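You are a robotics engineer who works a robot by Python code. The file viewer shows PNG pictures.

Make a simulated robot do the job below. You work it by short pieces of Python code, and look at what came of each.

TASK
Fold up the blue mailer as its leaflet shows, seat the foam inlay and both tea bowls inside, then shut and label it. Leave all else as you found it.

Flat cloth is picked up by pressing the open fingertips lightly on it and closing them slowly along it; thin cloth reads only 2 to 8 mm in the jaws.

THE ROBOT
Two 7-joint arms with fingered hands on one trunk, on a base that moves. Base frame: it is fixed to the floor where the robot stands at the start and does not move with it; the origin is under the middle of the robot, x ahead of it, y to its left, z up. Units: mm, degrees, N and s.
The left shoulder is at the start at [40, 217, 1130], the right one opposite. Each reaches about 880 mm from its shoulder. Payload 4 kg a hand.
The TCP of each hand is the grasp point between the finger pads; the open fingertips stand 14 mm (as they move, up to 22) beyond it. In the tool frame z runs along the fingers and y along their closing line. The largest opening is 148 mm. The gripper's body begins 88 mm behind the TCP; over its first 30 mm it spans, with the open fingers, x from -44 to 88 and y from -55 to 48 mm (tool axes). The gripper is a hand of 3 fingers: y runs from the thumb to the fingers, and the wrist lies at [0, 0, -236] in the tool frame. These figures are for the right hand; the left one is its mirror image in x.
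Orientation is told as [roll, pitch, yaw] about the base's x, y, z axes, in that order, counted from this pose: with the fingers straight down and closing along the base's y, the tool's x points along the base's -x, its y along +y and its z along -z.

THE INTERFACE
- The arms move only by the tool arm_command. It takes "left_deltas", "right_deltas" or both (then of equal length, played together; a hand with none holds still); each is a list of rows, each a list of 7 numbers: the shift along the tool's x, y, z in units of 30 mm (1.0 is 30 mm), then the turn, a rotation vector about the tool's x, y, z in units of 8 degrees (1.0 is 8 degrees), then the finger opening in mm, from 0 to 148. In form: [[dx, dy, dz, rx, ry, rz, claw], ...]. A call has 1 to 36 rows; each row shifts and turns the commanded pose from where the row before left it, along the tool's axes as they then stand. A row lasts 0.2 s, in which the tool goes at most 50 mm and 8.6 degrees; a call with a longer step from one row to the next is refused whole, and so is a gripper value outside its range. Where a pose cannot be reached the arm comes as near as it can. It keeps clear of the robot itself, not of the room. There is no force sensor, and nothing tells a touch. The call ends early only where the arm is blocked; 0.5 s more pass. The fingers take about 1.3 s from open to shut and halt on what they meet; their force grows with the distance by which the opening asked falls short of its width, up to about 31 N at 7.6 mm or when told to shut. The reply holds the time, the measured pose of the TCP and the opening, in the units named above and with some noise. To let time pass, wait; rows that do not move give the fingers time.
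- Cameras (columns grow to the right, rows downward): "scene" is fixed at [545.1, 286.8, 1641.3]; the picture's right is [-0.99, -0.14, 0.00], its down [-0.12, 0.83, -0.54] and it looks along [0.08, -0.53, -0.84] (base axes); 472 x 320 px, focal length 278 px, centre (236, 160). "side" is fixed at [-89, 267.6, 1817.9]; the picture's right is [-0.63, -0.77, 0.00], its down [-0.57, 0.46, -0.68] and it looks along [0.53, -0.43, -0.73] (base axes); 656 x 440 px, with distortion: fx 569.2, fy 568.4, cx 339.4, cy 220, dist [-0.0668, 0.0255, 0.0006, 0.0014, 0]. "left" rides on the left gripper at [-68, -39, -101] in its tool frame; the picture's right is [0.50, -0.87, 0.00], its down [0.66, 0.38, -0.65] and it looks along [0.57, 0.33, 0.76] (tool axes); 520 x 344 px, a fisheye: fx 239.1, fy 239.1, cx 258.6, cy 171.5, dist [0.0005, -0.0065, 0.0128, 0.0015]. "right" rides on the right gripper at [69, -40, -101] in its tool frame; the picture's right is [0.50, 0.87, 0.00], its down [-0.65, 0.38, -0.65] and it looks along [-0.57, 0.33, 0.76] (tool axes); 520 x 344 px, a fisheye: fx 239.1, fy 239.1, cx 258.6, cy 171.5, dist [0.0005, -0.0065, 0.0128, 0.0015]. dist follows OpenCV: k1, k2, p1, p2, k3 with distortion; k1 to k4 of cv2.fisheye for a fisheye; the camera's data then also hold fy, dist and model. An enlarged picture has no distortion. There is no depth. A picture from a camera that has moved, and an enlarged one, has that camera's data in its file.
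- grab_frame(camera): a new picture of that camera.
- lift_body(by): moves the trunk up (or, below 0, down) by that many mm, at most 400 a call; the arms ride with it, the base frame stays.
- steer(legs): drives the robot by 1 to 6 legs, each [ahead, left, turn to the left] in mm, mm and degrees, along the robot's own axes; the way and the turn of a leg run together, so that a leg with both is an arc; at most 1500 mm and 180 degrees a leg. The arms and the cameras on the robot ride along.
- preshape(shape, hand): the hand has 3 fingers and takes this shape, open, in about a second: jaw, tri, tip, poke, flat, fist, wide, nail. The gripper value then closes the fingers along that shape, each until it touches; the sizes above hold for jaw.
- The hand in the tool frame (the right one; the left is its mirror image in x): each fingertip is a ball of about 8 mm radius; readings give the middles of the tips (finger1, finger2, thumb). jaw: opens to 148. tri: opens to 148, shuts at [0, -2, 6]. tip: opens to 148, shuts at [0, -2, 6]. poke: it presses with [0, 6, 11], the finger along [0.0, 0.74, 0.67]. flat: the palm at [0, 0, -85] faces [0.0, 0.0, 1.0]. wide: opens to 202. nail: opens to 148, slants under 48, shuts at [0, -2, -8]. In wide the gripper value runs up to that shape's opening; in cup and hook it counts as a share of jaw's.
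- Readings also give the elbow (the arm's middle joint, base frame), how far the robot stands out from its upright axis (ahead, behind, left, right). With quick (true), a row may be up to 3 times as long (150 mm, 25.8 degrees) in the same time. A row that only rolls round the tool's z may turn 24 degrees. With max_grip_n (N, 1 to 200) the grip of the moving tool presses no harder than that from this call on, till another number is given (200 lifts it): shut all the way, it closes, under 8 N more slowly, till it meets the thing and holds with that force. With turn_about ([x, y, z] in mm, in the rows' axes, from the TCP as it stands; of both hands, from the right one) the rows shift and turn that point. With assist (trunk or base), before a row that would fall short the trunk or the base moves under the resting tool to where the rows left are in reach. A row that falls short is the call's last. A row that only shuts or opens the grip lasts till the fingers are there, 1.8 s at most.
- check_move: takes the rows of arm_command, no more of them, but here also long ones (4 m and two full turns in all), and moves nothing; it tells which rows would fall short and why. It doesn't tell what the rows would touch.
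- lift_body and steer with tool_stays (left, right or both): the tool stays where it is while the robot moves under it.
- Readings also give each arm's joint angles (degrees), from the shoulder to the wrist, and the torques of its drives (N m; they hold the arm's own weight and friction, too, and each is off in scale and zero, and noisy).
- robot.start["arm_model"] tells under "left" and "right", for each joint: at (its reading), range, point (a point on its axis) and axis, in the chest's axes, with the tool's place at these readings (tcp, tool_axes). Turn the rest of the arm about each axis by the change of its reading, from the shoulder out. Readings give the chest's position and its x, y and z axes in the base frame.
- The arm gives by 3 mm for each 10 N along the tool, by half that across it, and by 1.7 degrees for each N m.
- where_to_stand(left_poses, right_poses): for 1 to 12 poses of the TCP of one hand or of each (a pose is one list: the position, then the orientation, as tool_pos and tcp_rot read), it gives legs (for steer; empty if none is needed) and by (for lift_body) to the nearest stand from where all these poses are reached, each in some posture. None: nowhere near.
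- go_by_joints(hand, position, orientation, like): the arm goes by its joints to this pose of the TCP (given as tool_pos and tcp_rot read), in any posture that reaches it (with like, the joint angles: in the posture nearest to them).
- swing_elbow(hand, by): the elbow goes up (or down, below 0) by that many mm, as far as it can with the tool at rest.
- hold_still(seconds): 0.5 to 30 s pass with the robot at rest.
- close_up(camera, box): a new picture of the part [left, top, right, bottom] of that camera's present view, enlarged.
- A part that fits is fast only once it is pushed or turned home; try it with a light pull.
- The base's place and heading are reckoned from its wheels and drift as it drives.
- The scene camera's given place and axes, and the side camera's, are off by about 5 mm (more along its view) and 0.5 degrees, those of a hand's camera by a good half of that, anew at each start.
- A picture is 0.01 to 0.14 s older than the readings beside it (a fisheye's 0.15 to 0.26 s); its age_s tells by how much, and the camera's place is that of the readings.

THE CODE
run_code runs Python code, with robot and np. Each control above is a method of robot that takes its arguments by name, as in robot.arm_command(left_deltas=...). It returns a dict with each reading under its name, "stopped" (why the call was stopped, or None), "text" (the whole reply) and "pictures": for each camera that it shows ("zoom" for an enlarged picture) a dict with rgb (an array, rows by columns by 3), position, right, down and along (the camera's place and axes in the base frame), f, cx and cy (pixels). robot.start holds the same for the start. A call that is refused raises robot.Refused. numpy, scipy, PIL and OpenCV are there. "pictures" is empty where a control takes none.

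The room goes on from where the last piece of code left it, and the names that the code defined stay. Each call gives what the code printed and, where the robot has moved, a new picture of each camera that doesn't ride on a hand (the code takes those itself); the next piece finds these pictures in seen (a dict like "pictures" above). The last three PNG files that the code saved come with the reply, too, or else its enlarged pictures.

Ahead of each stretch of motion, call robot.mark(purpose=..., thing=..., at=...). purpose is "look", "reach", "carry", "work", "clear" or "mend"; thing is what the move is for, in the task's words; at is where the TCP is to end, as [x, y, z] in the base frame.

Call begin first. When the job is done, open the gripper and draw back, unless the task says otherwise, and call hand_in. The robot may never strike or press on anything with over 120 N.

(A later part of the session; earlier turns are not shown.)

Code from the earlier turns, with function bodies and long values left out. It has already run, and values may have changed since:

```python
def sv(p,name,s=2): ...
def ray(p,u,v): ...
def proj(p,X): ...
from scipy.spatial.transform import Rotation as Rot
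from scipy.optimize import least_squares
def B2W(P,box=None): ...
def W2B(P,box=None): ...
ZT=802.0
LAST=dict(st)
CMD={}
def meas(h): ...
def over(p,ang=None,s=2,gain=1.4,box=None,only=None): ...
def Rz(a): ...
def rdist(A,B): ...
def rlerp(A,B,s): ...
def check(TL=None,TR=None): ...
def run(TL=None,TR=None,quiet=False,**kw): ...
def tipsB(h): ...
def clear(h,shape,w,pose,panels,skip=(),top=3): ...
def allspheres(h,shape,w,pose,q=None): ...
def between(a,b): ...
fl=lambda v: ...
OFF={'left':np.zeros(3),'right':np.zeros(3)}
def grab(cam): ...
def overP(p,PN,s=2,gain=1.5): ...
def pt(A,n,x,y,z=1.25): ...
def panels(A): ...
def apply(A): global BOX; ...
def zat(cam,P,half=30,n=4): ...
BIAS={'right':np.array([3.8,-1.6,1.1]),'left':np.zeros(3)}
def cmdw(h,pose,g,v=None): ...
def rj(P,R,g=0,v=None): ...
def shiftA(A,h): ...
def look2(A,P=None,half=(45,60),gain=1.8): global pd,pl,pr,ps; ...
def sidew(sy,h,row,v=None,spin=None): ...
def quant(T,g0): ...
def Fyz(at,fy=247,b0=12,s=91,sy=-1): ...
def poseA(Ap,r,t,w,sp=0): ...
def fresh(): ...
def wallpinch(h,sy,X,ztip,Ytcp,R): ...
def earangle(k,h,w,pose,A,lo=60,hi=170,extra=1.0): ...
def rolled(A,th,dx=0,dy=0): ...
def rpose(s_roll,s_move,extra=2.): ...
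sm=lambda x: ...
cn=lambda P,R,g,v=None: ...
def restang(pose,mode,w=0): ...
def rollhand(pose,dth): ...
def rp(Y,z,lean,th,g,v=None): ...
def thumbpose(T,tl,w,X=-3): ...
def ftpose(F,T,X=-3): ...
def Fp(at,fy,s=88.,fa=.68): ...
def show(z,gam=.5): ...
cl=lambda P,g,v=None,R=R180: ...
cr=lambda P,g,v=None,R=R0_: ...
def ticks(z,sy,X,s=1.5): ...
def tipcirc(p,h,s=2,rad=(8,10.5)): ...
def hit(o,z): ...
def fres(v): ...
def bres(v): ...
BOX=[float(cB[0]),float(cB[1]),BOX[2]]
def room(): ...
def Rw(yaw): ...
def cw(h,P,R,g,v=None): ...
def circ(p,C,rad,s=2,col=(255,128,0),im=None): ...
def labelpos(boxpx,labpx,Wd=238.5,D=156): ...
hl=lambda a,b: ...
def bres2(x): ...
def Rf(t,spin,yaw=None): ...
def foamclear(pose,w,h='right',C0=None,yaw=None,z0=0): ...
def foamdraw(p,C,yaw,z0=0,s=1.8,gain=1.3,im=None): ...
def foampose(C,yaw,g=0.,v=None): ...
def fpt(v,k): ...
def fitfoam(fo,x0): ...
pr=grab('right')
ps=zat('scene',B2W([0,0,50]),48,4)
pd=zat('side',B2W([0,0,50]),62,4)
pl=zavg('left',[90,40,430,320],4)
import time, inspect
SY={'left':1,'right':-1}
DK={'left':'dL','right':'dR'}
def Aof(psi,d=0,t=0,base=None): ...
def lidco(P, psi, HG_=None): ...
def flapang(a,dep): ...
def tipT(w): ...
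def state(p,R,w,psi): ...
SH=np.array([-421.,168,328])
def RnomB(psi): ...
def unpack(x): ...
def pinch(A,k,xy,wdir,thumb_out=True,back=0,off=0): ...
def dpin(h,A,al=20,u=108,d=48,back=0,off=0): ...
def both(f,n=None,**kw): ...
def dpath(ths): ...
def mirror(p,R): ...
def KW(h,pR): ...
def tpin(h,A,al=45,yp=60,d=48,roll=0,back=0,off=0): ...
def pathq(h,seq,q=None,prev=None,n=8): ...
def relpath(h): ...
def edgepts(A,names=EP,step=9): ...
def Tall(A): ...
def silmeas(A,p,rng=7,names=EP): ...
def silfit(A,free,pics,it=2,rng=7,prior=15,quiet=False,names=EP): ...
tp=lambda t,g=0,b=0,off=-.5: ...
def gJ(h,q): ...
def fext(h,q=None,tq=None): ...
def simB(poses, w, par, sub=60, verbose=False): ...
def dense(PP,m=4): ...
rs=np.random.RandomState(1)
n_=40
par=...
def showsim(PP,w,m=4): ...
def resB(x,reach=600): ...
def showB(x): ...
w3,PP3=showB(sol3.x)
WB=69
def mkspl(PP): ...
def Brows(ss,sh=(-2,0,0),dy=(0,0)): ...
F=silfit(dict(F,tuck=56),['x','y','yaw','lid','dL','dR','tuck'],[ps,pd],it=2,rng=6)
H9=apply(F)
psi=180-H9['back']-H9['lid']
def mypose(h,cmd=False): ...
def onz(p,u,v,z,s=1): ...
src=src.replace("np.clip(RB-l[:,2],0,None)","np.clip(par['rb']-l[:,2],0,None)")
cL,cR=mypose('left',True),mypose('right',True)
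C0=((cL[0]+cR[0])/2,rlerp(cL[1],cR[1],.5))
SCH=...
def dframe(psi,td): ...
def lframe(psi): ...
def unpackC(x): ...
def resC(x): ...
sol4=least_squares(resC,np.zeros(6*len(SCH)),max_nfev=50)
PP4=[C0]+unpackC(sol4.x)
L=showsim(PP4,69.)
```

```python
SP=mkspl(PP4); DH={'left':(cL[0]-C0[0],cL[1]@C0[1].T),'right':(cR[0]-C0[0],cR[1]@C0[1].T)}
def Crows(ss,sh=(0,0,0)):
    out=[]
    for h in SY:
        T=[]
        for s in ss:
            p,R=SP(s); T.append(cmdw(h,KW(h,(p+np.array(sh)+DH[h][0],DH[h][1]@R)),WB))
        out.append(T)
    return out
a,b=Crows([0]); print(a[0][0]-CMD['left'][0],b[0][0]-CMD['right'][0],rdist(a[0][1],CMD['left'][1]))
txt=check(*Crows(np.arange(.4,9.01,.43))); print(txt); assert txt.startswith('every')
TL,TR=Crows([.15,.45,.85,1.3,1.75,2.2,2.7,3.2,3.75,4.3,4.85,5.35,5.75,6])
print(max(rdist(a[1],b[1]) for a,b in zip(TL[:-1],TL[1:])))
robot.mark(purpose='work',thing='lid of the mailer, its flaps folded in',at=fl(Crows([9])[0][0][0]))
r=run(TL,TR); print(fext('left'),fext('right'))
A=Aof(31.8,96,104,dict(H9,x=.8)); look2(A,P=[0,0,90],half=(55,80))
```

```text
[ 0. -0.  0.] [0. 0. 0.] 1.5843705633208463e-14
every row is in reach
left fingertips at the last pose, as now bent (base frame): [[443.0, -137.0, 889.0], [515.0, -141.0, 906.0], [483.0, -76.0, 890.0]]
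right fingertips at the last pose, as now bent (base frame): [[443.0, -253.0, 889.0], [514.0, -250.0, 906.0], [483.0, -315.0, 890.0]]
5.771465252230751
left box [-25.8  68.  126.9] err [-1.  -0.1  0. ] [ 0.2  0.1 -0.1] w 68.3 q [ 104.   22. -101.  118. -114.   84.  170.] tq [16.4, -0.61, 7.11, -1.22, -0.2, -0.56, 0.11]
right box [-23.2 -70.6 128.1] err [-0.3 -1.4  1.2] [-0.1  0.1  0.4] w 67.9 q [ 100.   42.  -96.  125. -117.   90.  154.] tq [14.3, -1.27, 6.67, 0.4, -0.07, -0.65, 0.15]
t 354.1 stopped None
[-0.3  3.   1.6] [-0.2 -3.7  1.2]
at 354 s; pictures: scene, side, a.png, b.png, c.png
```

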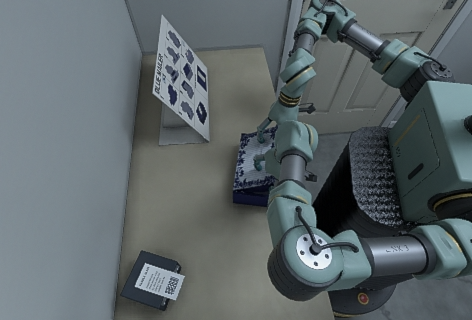

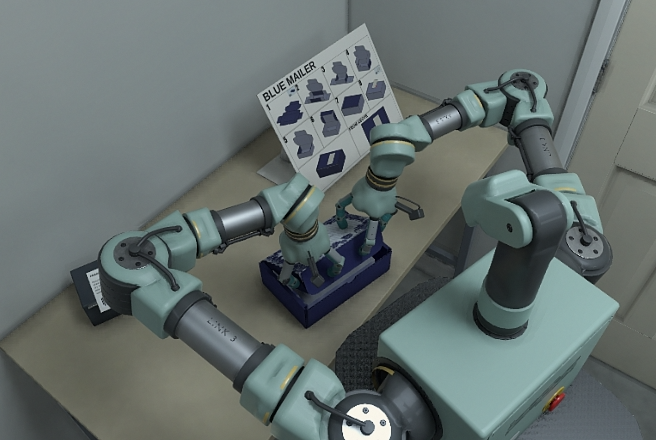

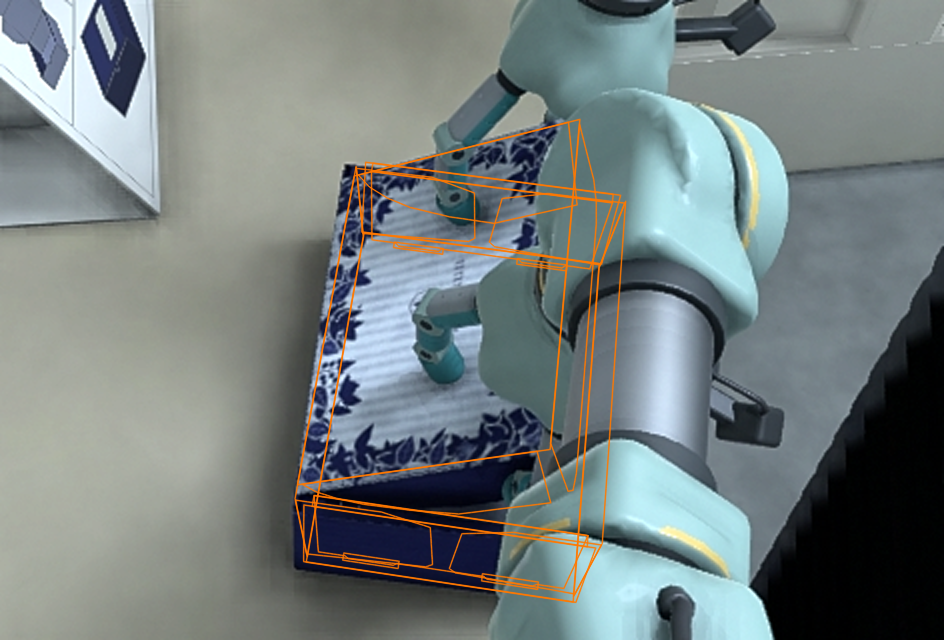

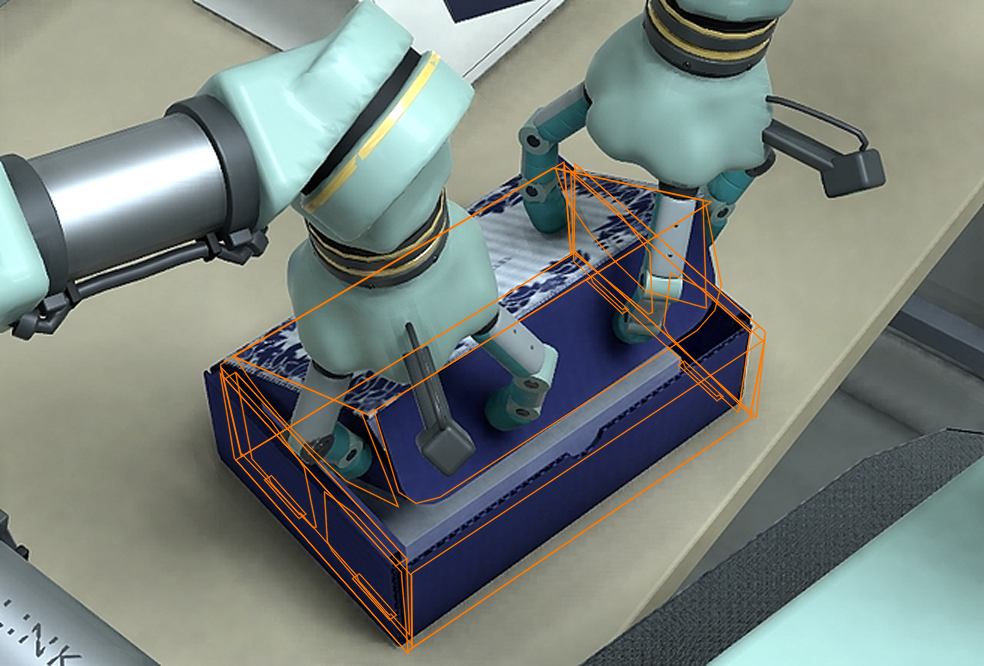

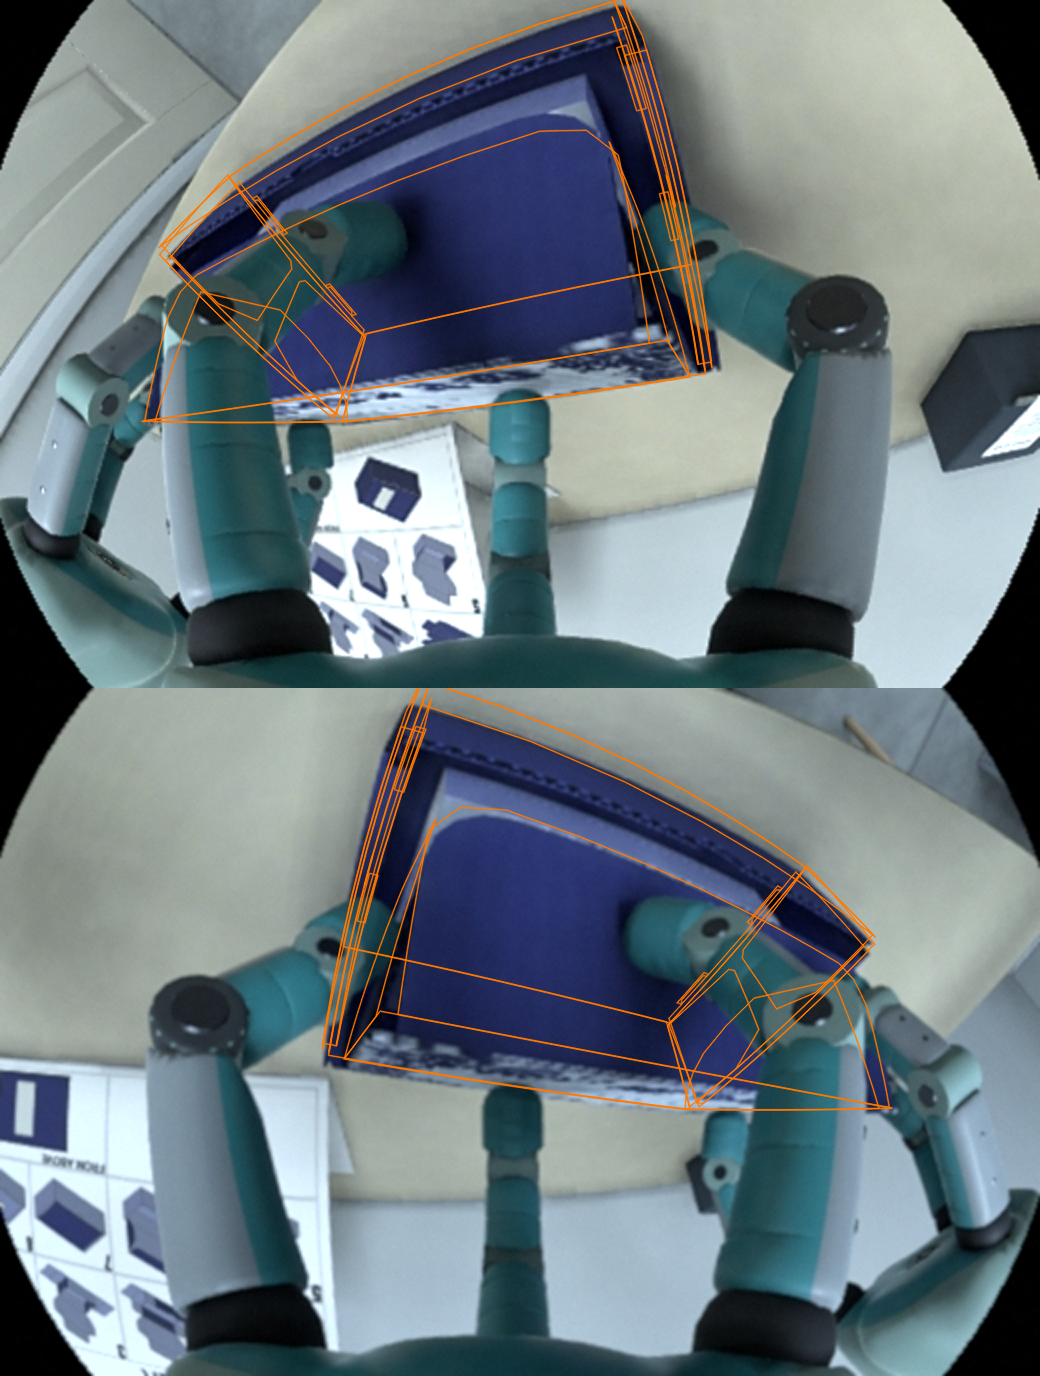

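```python
A1=dict(A,x=7,back=89.5,lid=A['lid']-5)
F=silfit(A1,['x','y','yaw','front'],[ps,pd],it=3,rng=8,names=['front','sL','sR','aL','aR'])
u=lambda p,x,y,s:(p,(x+.5)/s-.5,(y+.5)/s-.5)
z=zat('side',B2W([-60,0,90]),42,6); z['rgb']=show(z,.7)
sv(overP(z,panels(F),2.6,1),'a.png',1); sv(over(z,False,2.6,1),'b.png',1)
sv(np.vstack([overP(pl,panels(shiftA(F,'left')),2,1.8),overP(pr,panels(shiftA(F,'right')),2,1.8)]),'c.png',1)
print(pt(F,'tuck',365,0),pt(F,'front',-149,0))
```

```text
{'x': 9.9, 'y': 2.3, 'yaw': 1.9, 'front': 84.8} n [27, 67] med 0.12
[-59.6  -0.   88.9] [-73.2  -0.5  73.4]
at 354 s; pictures: a.png, b.png, c.png
```

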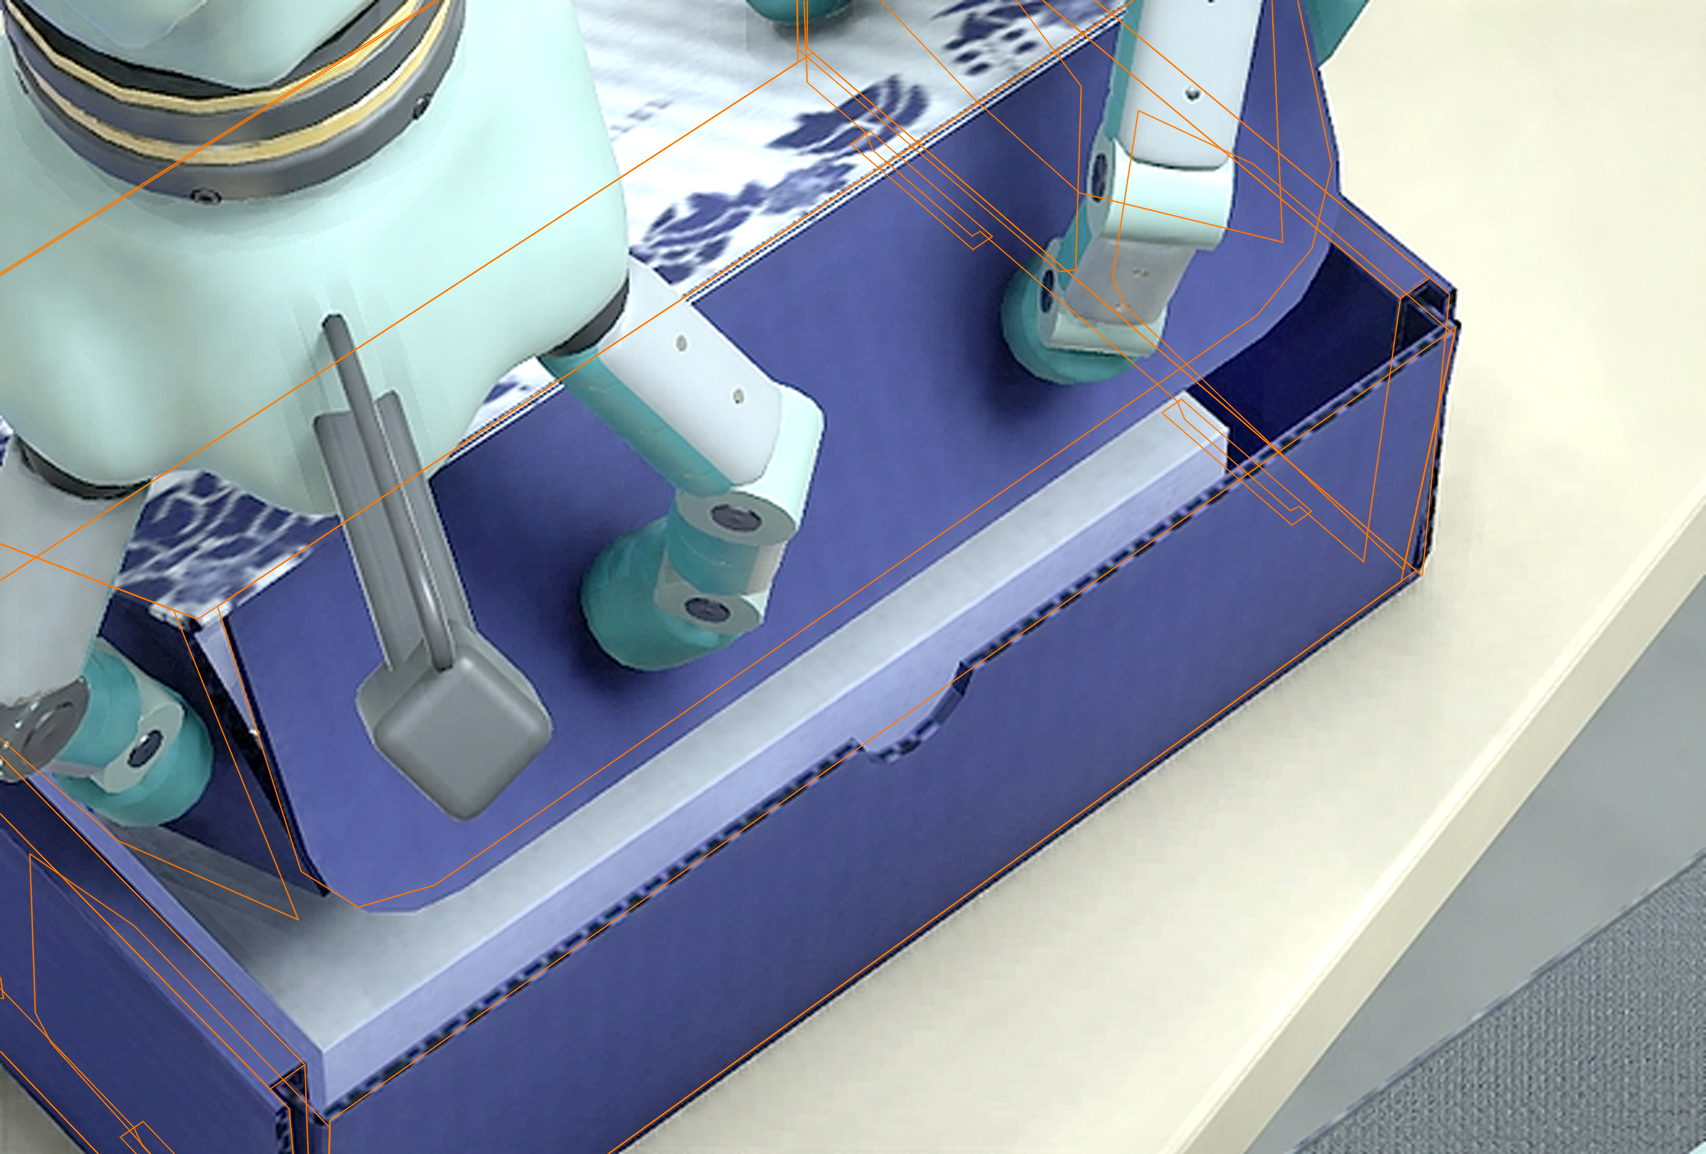

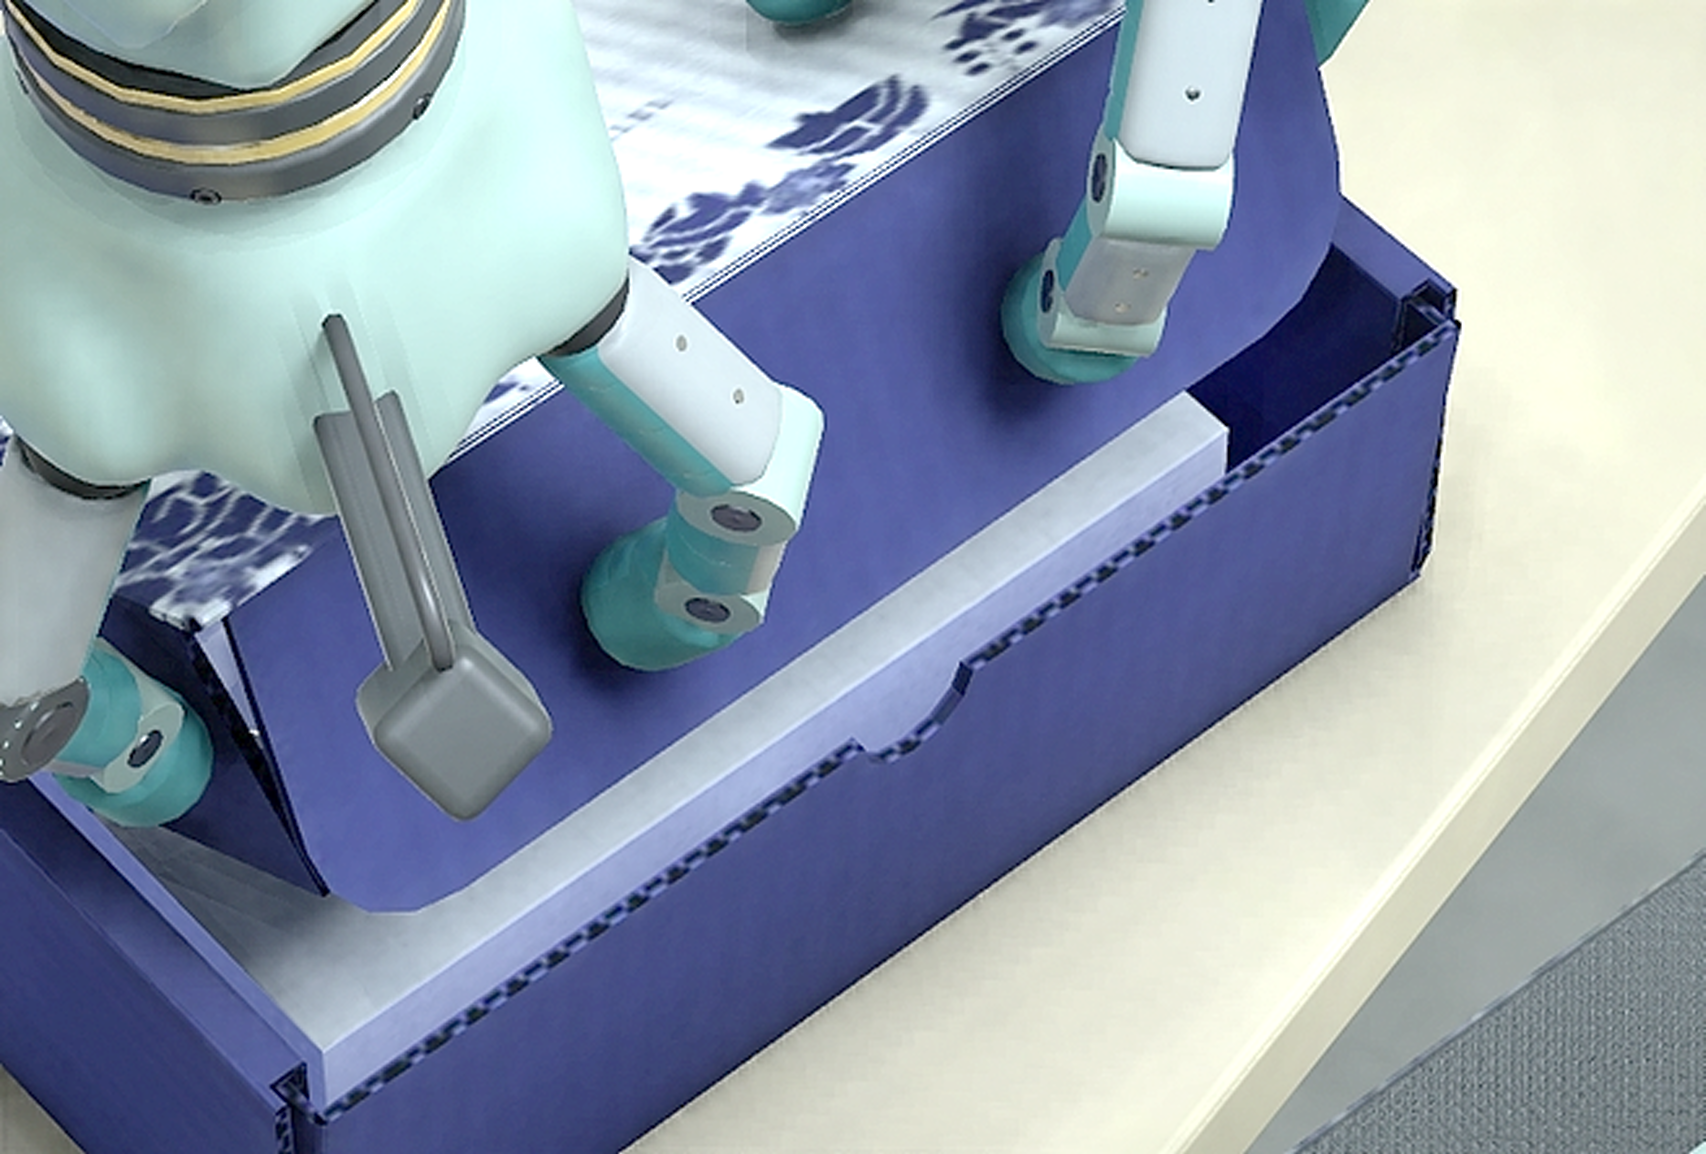

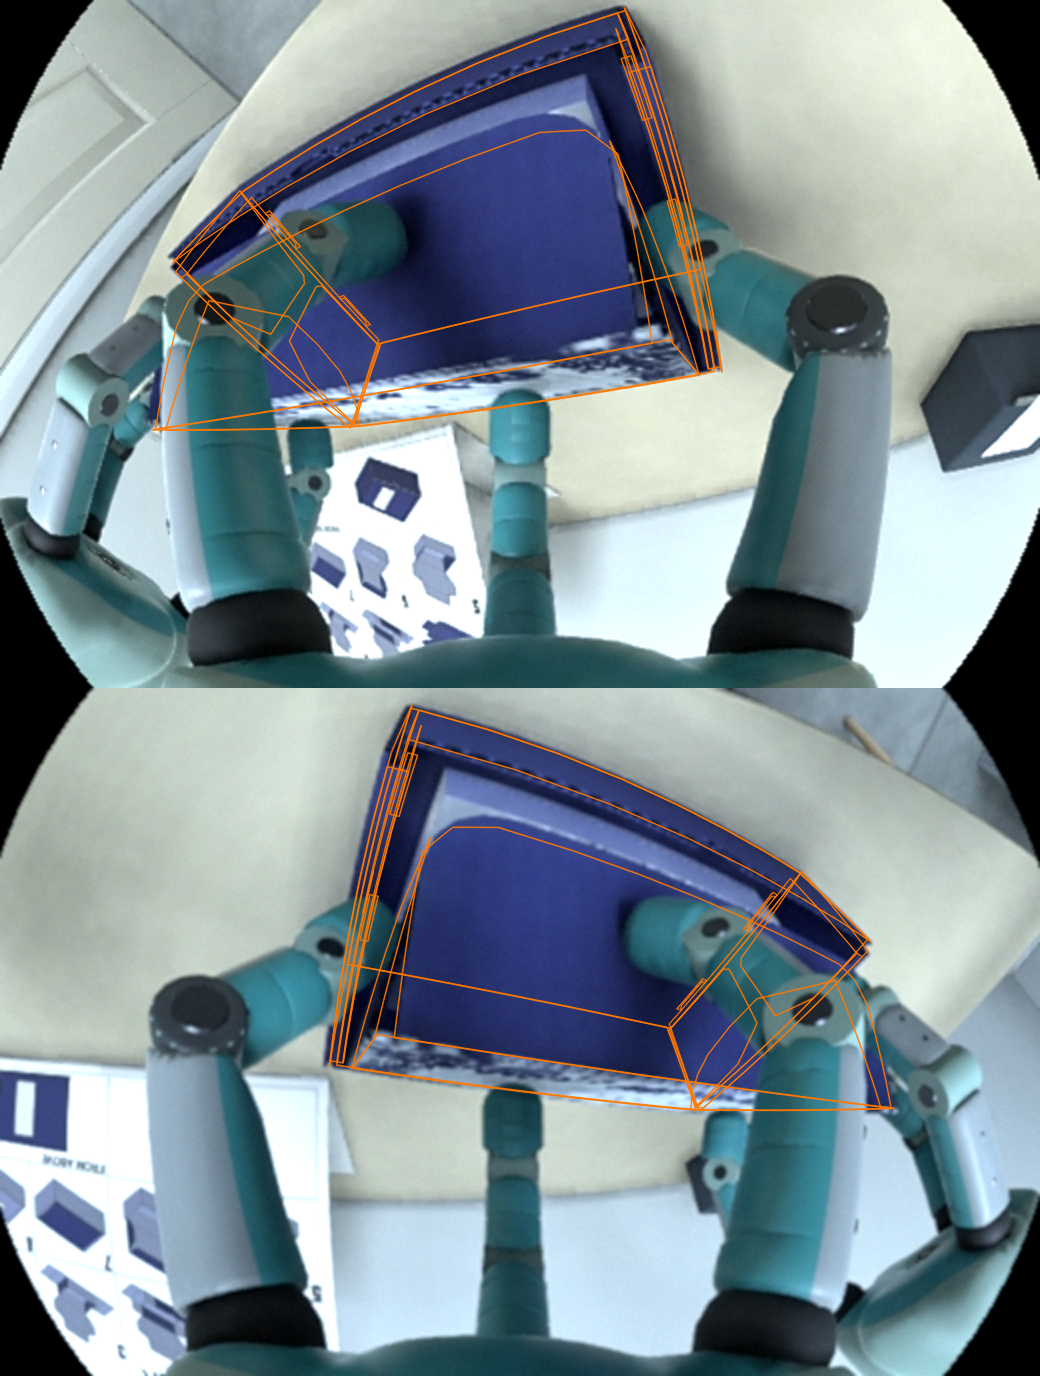

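```python
ss=[6.2,6.55,6.95,7.35,7.75,8.1,8.45,8.8,9]
TL,TR=Crows(ss); ey=Rz(BOX[2])@np.array([0,1.,0])
TL=[(p+ey*1.3*np.clip((s-6.6)/1.0,0,1),R,g) for (p,R,g),s in zip(TL,ss)]
txt=check(TL,TR); print(txt); assert txt.startswith('every')
r=run(TL,TR); print(fext('left'),fext('right'))
A=dict(F,lid=180-F['back']-15.5,tuck=92,dL=88,dR=88); look2(A,P=[0,0,80],half=(55,70))
```

```text
every row is in reach
left fingertips at the last pose, as now bent (base frame): [[443.0, -137.0, 889.0], [514.0, -139.0, 906.0], [483.0, -75.0, 890.0]]
right fingertips at the last pose, as now bent (base frame): [[444.0, -253.0, 889.0], [515.0, -250.0, 906.0], [483.0, -314.0, 890.0]]
left box [-36.6  77.   99.3] err [-0.1 -1.6  0.2] [-0.4 -0.2  0.1] w 69.2 q [  93.   22.  -94.  126. -135.   98.  162.] tq [15.7, -0.74, 5.68, 0.01, 0.45, 0.44, -0.01]
right box [-34.1 -78.4  99.3] err [ 0.4 -0.   0.2] [ 0.2 -0.1 -0. ] w 67.4 q [  99.   43. -102.  134. -129.   87.  154.] tq [13.54, -0.05, 5.16, 0.51, 0.33, 0.29, -0.03]
t 356.6 stopped None
[ 2.3 -1.4  1.6] [2.4 0.9 0.7]
at 357 s; pictures: scene, side, a.png, b.png, c.png
```

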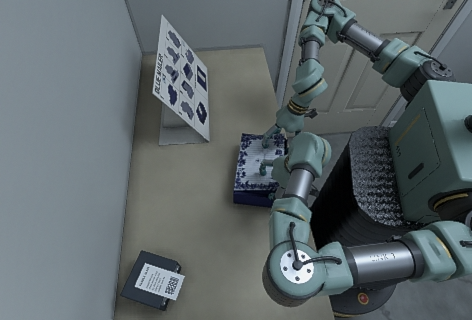

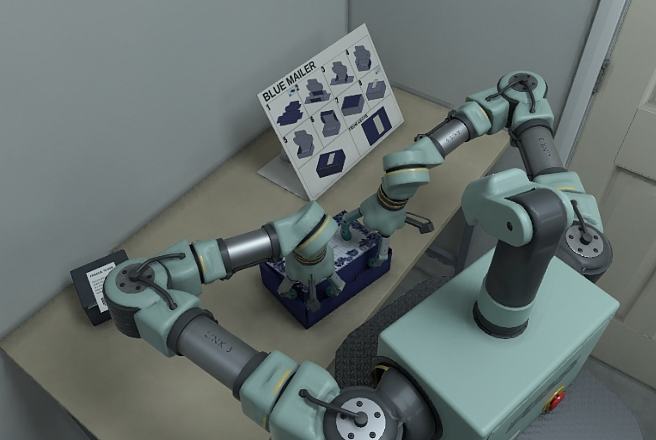

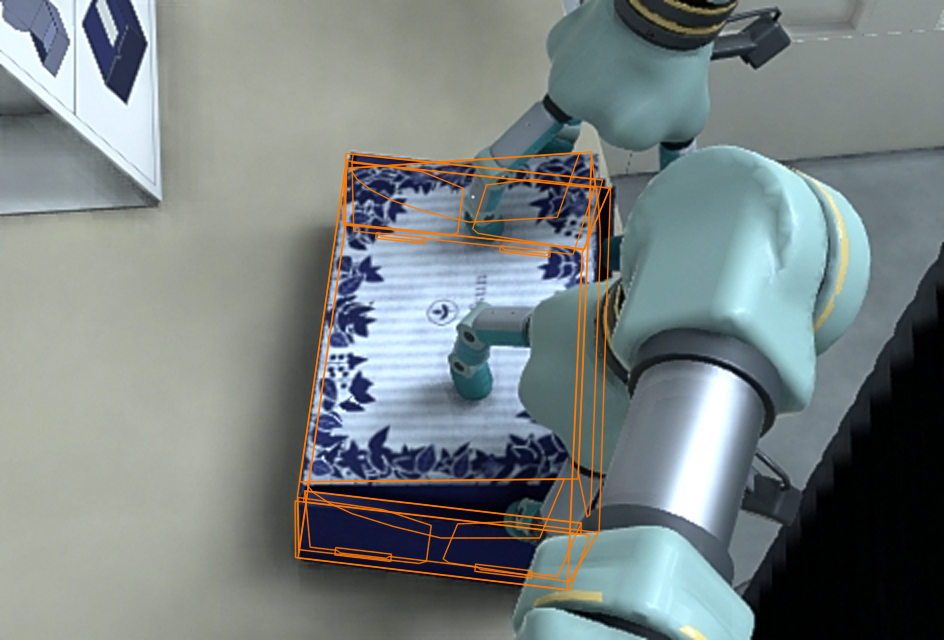

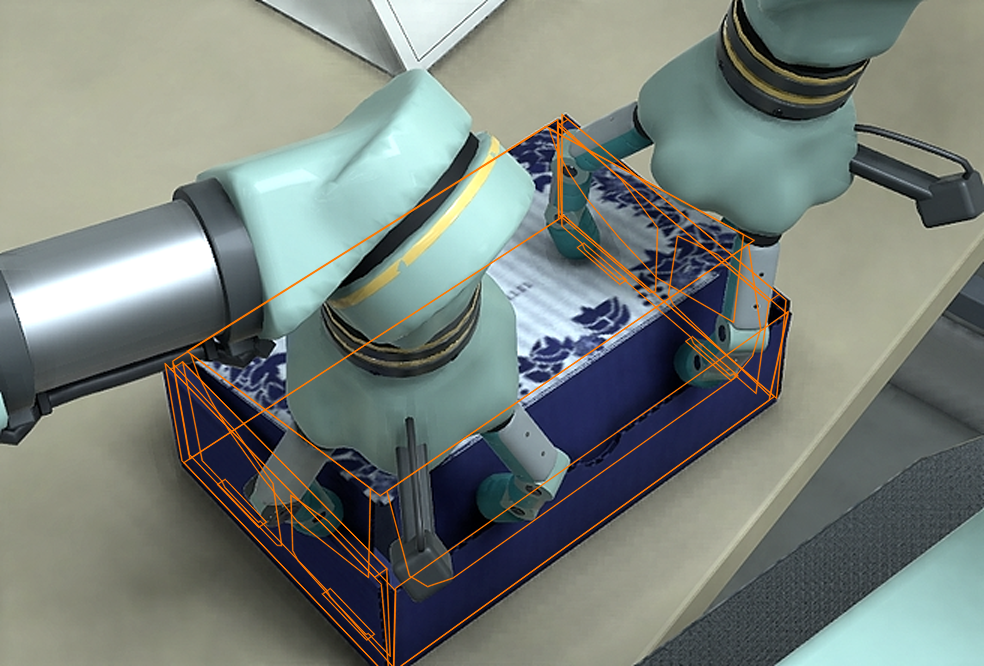

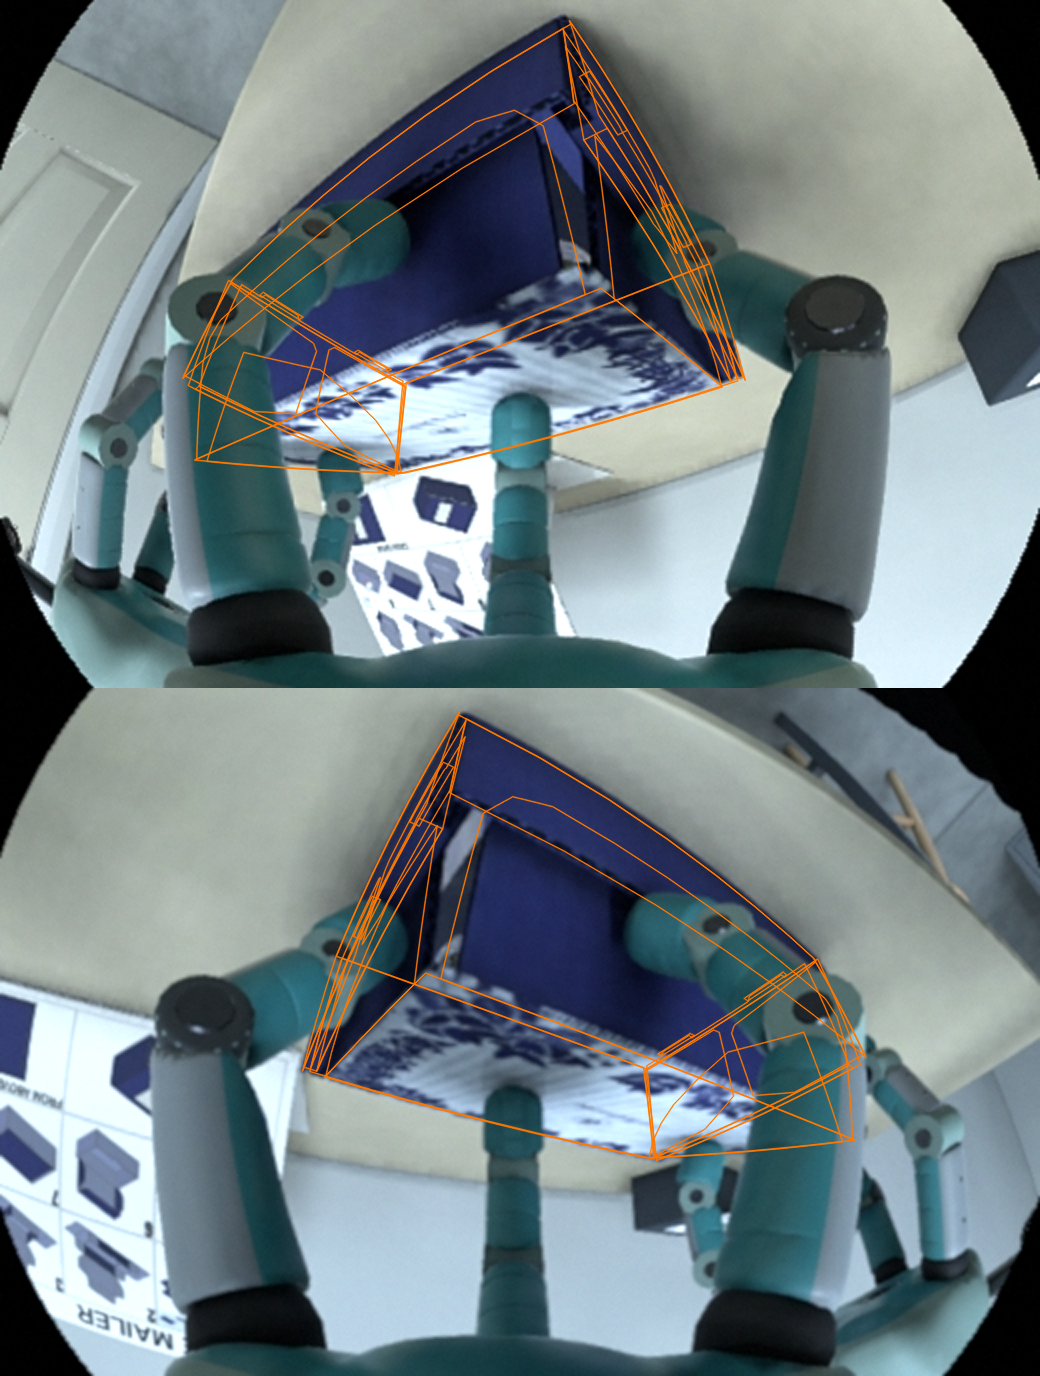

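```python
LP=np.array([750,200,870.])
zs=zat('side',LP,40,8); zc=zat('scene',LP,32,8)
sv(show(zs,.7),'a.png',2.4); sv(show(zc,.7),'b.png',3)
p=grab('left'); print(proj(p,LP))
```

```text
[[538.  167.9]]
at 357 s; pictures: a.png, b.png
```

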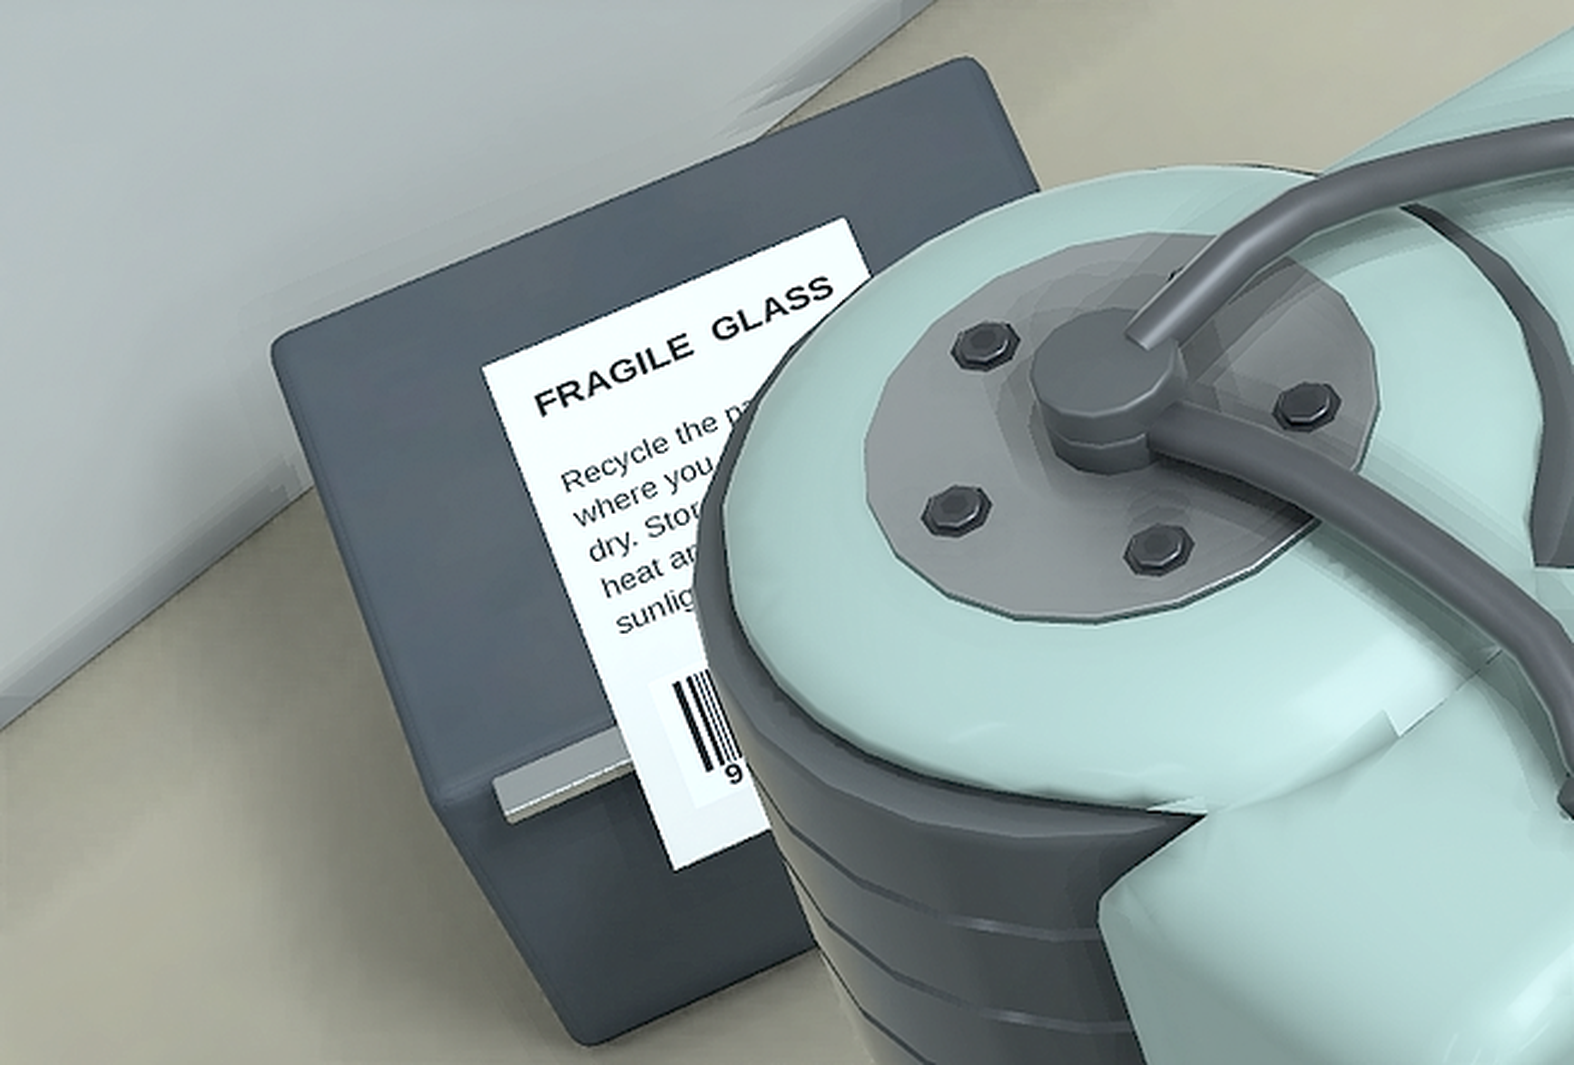

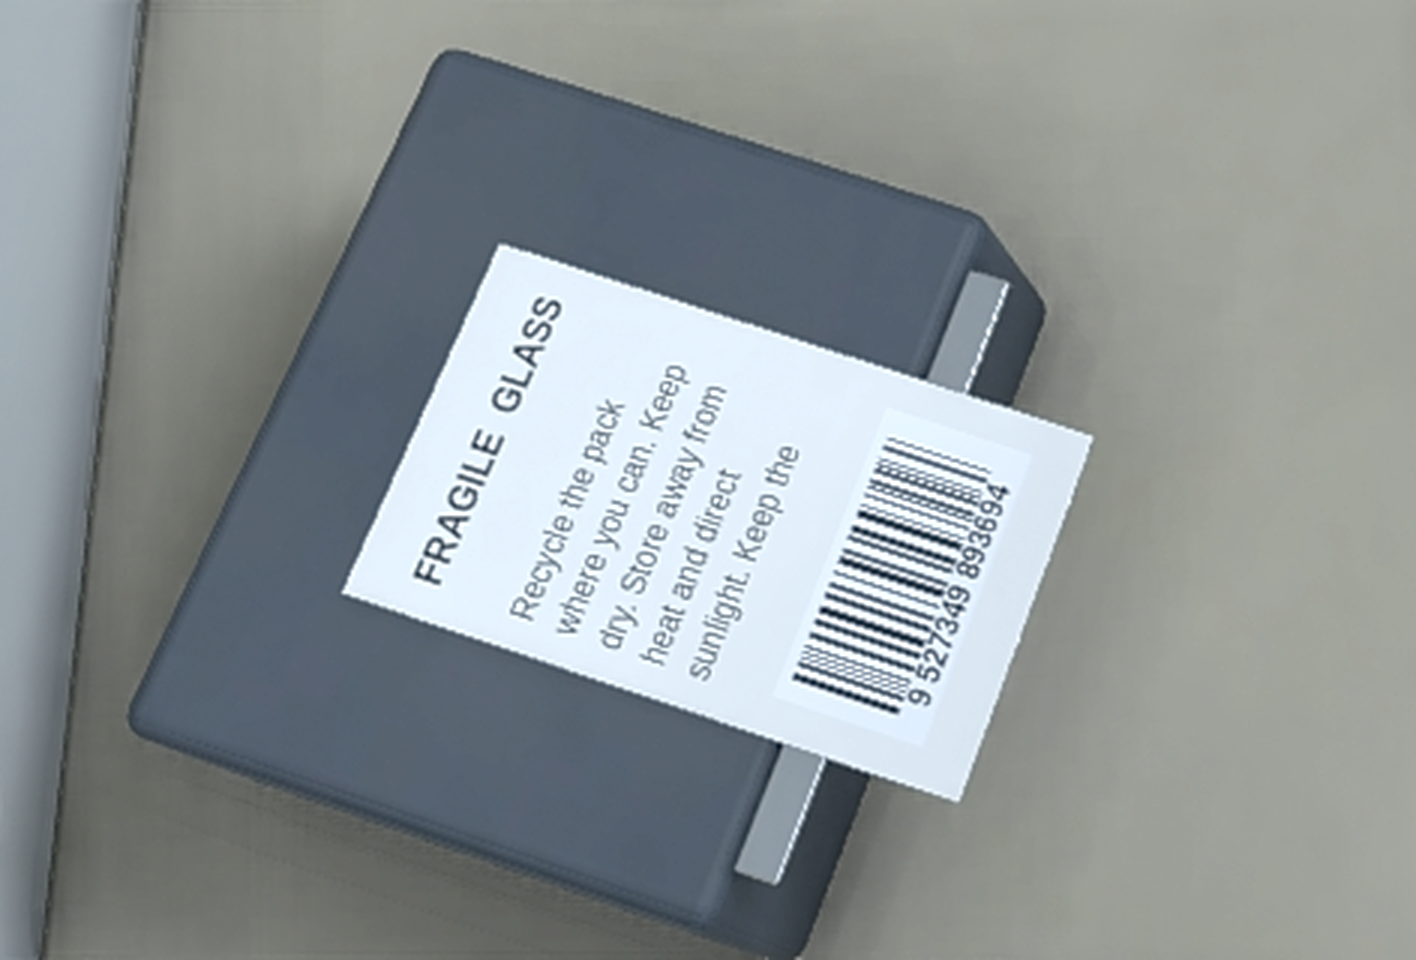

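```python
def tri2(obs):
    M=np.zeros((3,3)); b=np.zeros(3); L=[]
    for p,x,y in obs:
        d=np.array(ray(p,x,y)).reshape(-1)[-3:]; d=d/np.linalg.norm(d); Pm=np.eye(3)-np.outer(d,d); M+=Pm; b+=Pm@p['position']; L.append((Pm,p['position']))
    X=np.linalg.solve(M,b); return X,max(np.linalg.norm(Pm@(X-o)) for Pm,o in L)
pts={'farR':((845,218),(500,243)),'farL':((481,368),(341,593)),'nearL':((674,871),(960,802)),'barLf':((507,814),(776,884)),'barLb':((491,780),(735,872))}
Q={}
for k,(a,b) in pts.items():
    X,e=tri2([u(zs,*a,2.4),u(zc,*b,3)]); Q[k]=X; print(k,X,round(e,1))
Q['nearR']=onz(zc,1094,436,Q['nearL'][2],3); print('nearR',Q['nearR'])
print(np.linalg.norm(Q['farL']-Q['farR']),np.linalg.norm(Q['farL']-Q['nearL']),np.linalg.norm(Q['nearR']-Q['nearL']),np.linalg.norm(Q['nearR']-Q['farR']))
ex_=(Q['farL']+Q['farR']-Q['nearL']-Q['nearR']); ex_/=np.linalg.norm(ex_); print(ex_*100,np.degrees(np.arctan2(ex_[1],ex_[0])))
for k in('barLf','barLb'): print(k,(Q[k]-Q['nearL'])@ex_)
print('disp', onz(zc,128,722,879,3),onz(zc,448,48,879,3),onz(zc,980,215,879,3),onz(zc,715,918,879,3),onz(zc,1046,312,ZT+4,3))
```

```text
farR [797.9 167.8 879.5] 0.2
farL [806.3 227.1 879.7] 0.3
nearL [693.9 242.8 878.1] 0.5
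barLf [720.9 258.8 877.9] 0.2
barLb [727.9 258.2 878.7] 0.3
nearR [685.9 183.2 878.1]
59.919001343405085 113.41390472276338 60.11542929967645 113.10350458049257
[ 99.  -13.7   1.3] -7.902649066585175
barLf 24.484906566541284
barLb 31.50899647792148
disp [835.1 251.1 879. ] [818.4 135.9 879. ] [714.9 150.2 879. ] [729.1 264.9 879. ] [714.2 151.7 806. ]
at 357 s; pictures: none, as the robot has not moved
```

```python
G=silfit(A,['x','y','yaw','front'],[ps,pd],it=3,rng=8,names=['front','sL','sR','aL','aR'])
HA=apply(G); HG=pt(HA,'lid',149.5,0); print(HG, tipsB('right')-BIAS['right'], tipsB('left')-BIAS['left'])
N0=(Q['nearL']+Q['nearR'])/2; N0[2]=878.4; LY=-7.9
def Ry(a): return Rot.from_rotvec([0,np.radians(a),0]).as_matrix()
def lgrip(phi=48,e=14,s=13,t=4):
    # hand pose in the label frame (origin: middle of near edge, x to far end); finger A below, camera on top
    z=np.array([np.cos(np.radians(e))*np.cos(np.radians(phi)),-np.cos(np.radians(e))*np.sin(np.radians(phi)),-np.sin(np.radians(e))])
    dn=np.array([0,0,-1.]); dn-=z*(dn@z); dn/=np.linalg.norm(dn)
    a=np.array([.866,.5,0]); R=np.c_[dn,np.cross(z,dn),z]@np.c_[a,np.cross([0,0,1],a),[0,0,1]].T
    return np.array([s,t,0.])-R@(np.array([0,0,6.])+a*2),R
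def lpose(gp,org,yaw,pitch=0,piv=113.3):
    R=Rz(yaw)@Ry(pitch); o=np.array(org)+Rz(yaw)@[piv,0,0]; return o+R@(gp[0]-[piv,0,0]),R@gp[1]
GP_=lgrip(); LB=np.array([2.5,-1.3,0])
PK_=lpose(GP_,N0+LB,LY); PRE=(PK_[0]-PK_[1][:,2]*30+Rz(LY)@[-22,0,-2],PK_[1])
tgt=B2W([-56.6,-20.5,75.6]); PL=lpose(GP_,tgt,BOX[2],27)
for n_,s in(('pick',PK_),('place',PL)): wr=s[0]-236*s[1][:,2]; print(n_,s[0],wr,np.linalg.norm(wr-[101,82,1130]))
print(rdist(CMD['left'][1],PK_[1]),Rot.from_matrix(PK_[1]@CMD['left'][1].T).as_rotvec(degrees=True))
def zrot(Ra,Rb,f,sign):
    # swing the hand's axis the short way while rolling the stated way round
    za,zb=Ra[:,2],Rb[:,2]; ax=np.cross(za,zb); an=np.arctan2(np.linalg.norm(ax),za@zb); ax=ax/max(np.linalg.norm(ax),1e-9)
    S=Rot.from_rotvec(ax*an).as_matrix(); M=(S@Ra).T@Rb; ro=np.degrees(np.arctan2(M[1,0],M[0,0]))
    if sign and np.sign(ro)!=sign: ro+=360*sign
    f1,f2=(f,f) if np.isscalar(f) else f
    return Rot.from_rotvec(ax*an*f1).as_matrix()@Ra@Rz(ro*f2),ro
Pa,Ra=CMD['left']
for sg in(1,-1):
    print(sg,zrot(Ra,PK_[1],1,sg)[1]); seq=[(Pa*(1-f)+PRE[0]*f+[0,0,90*np.sin(np.pi*f)],zrot(Ra,PK_[1],f,sg)[0]) for f in(.2,.4,.6,.8,1)]+[PK_,lpose(GP_,N0+[0,0,50],LY,27),(PL[0]+[60,200,70],PL[1]),PL]
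    for o in pathq('left',seq): print('  ',*o)
```

```text
{'x': 7.9, 'y': 2.9, 'yaw': 2.0, 'front': 85.0} n [32, 51] med 0.13
BOX [ 521.9 -192.6    1.3]
[77.1  0.  74.2] [[ -82.8  -57.1   87.4]
 [ -10.7  -54.7  105. ]
 [ -43.7 -117.6   88.6]] [[-79.5  57.2  87.7]
 [ -9.1  52.6 106. ]
 [-38.5 117.   88. ]]
pick [702.9 218.3 881.8] [574.5 407.9 938.9] 605.7370214871596
place [ 487.9 -205.9  927.8] [ 373.5  -38.2 1048.2] 308.8450436951908
164.860799856446 [-85.2  83.  114.2]
1 197.70813102452146
   [ 101.   42.  -98.  130. -126.   77.  117.] 0.0 [ 394.  304. 1186.]
   [ 104.   59. -102.  126. -114.   57.   62.] 0.0 [ 315.  381. 1181.]
   [  99.   70. -103.  115.  -89.   39.   -7.] 0.0 [ 258.  417. 1152.]
   [ 72.  72. -83.  95. -51.  40. -97.] 0.0 [ 240.  423. 1095.]
   [  45.   59.  -48.   61.  -50.   70. -172.] 0.1 [ 267.  384. 1000.]
   [  51.   52.  -52.   54.  -52.   70. -172.] 0.1 [306. 358. 995.]
   [  86.   52.  -89.   49.  -55.   82. -142.] 0.0 [ 352.  355. 1117.]
   [ 102.   63. -109.  130. -120.   27.  -18.] 0.0 [ 293.  398. 1165.]
   [  64.   31.  -79.  136. -164.   71.   -7.] 45.3 [394. 220. 955.]
-1 -162.29186897547854
   [  78.   40.  -69.  130. -140.  104.  172.] 0.0 [ 401.  296. 1085.]
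   [  51.   42.  -28.  126. -146.  116.  172.] 0.0 [342. 316. 978.]
   [  36.   32.    4.  115. -152.  125.  172.] 0.0 [312. 277. 902.]
   [  34.   22.   25.   95. -157.  131.  172.] 0.0 [315. 233. 874.]
   [  42.   22.   40.   61. -163.  134.  172.] 0.2 [343. 238. 902.]
   [  46.   19.   40.   53. -164.  127.  172.] 3.1 [367. 222. 918.]
   [  62.   27.   20.   48. -164.  140.  172.] 110.6 [ 403.  259. 1012.]
   [  29.   -6.   31.  137. -164.  164.  172.] 266.8 [304.  60. 828.]
   [  -2.  -23.    6.  143. -164.  133.  172.] 279.8 [121. -56. 797.]
at 357 s; pictures: none, as the robot has not moved
```

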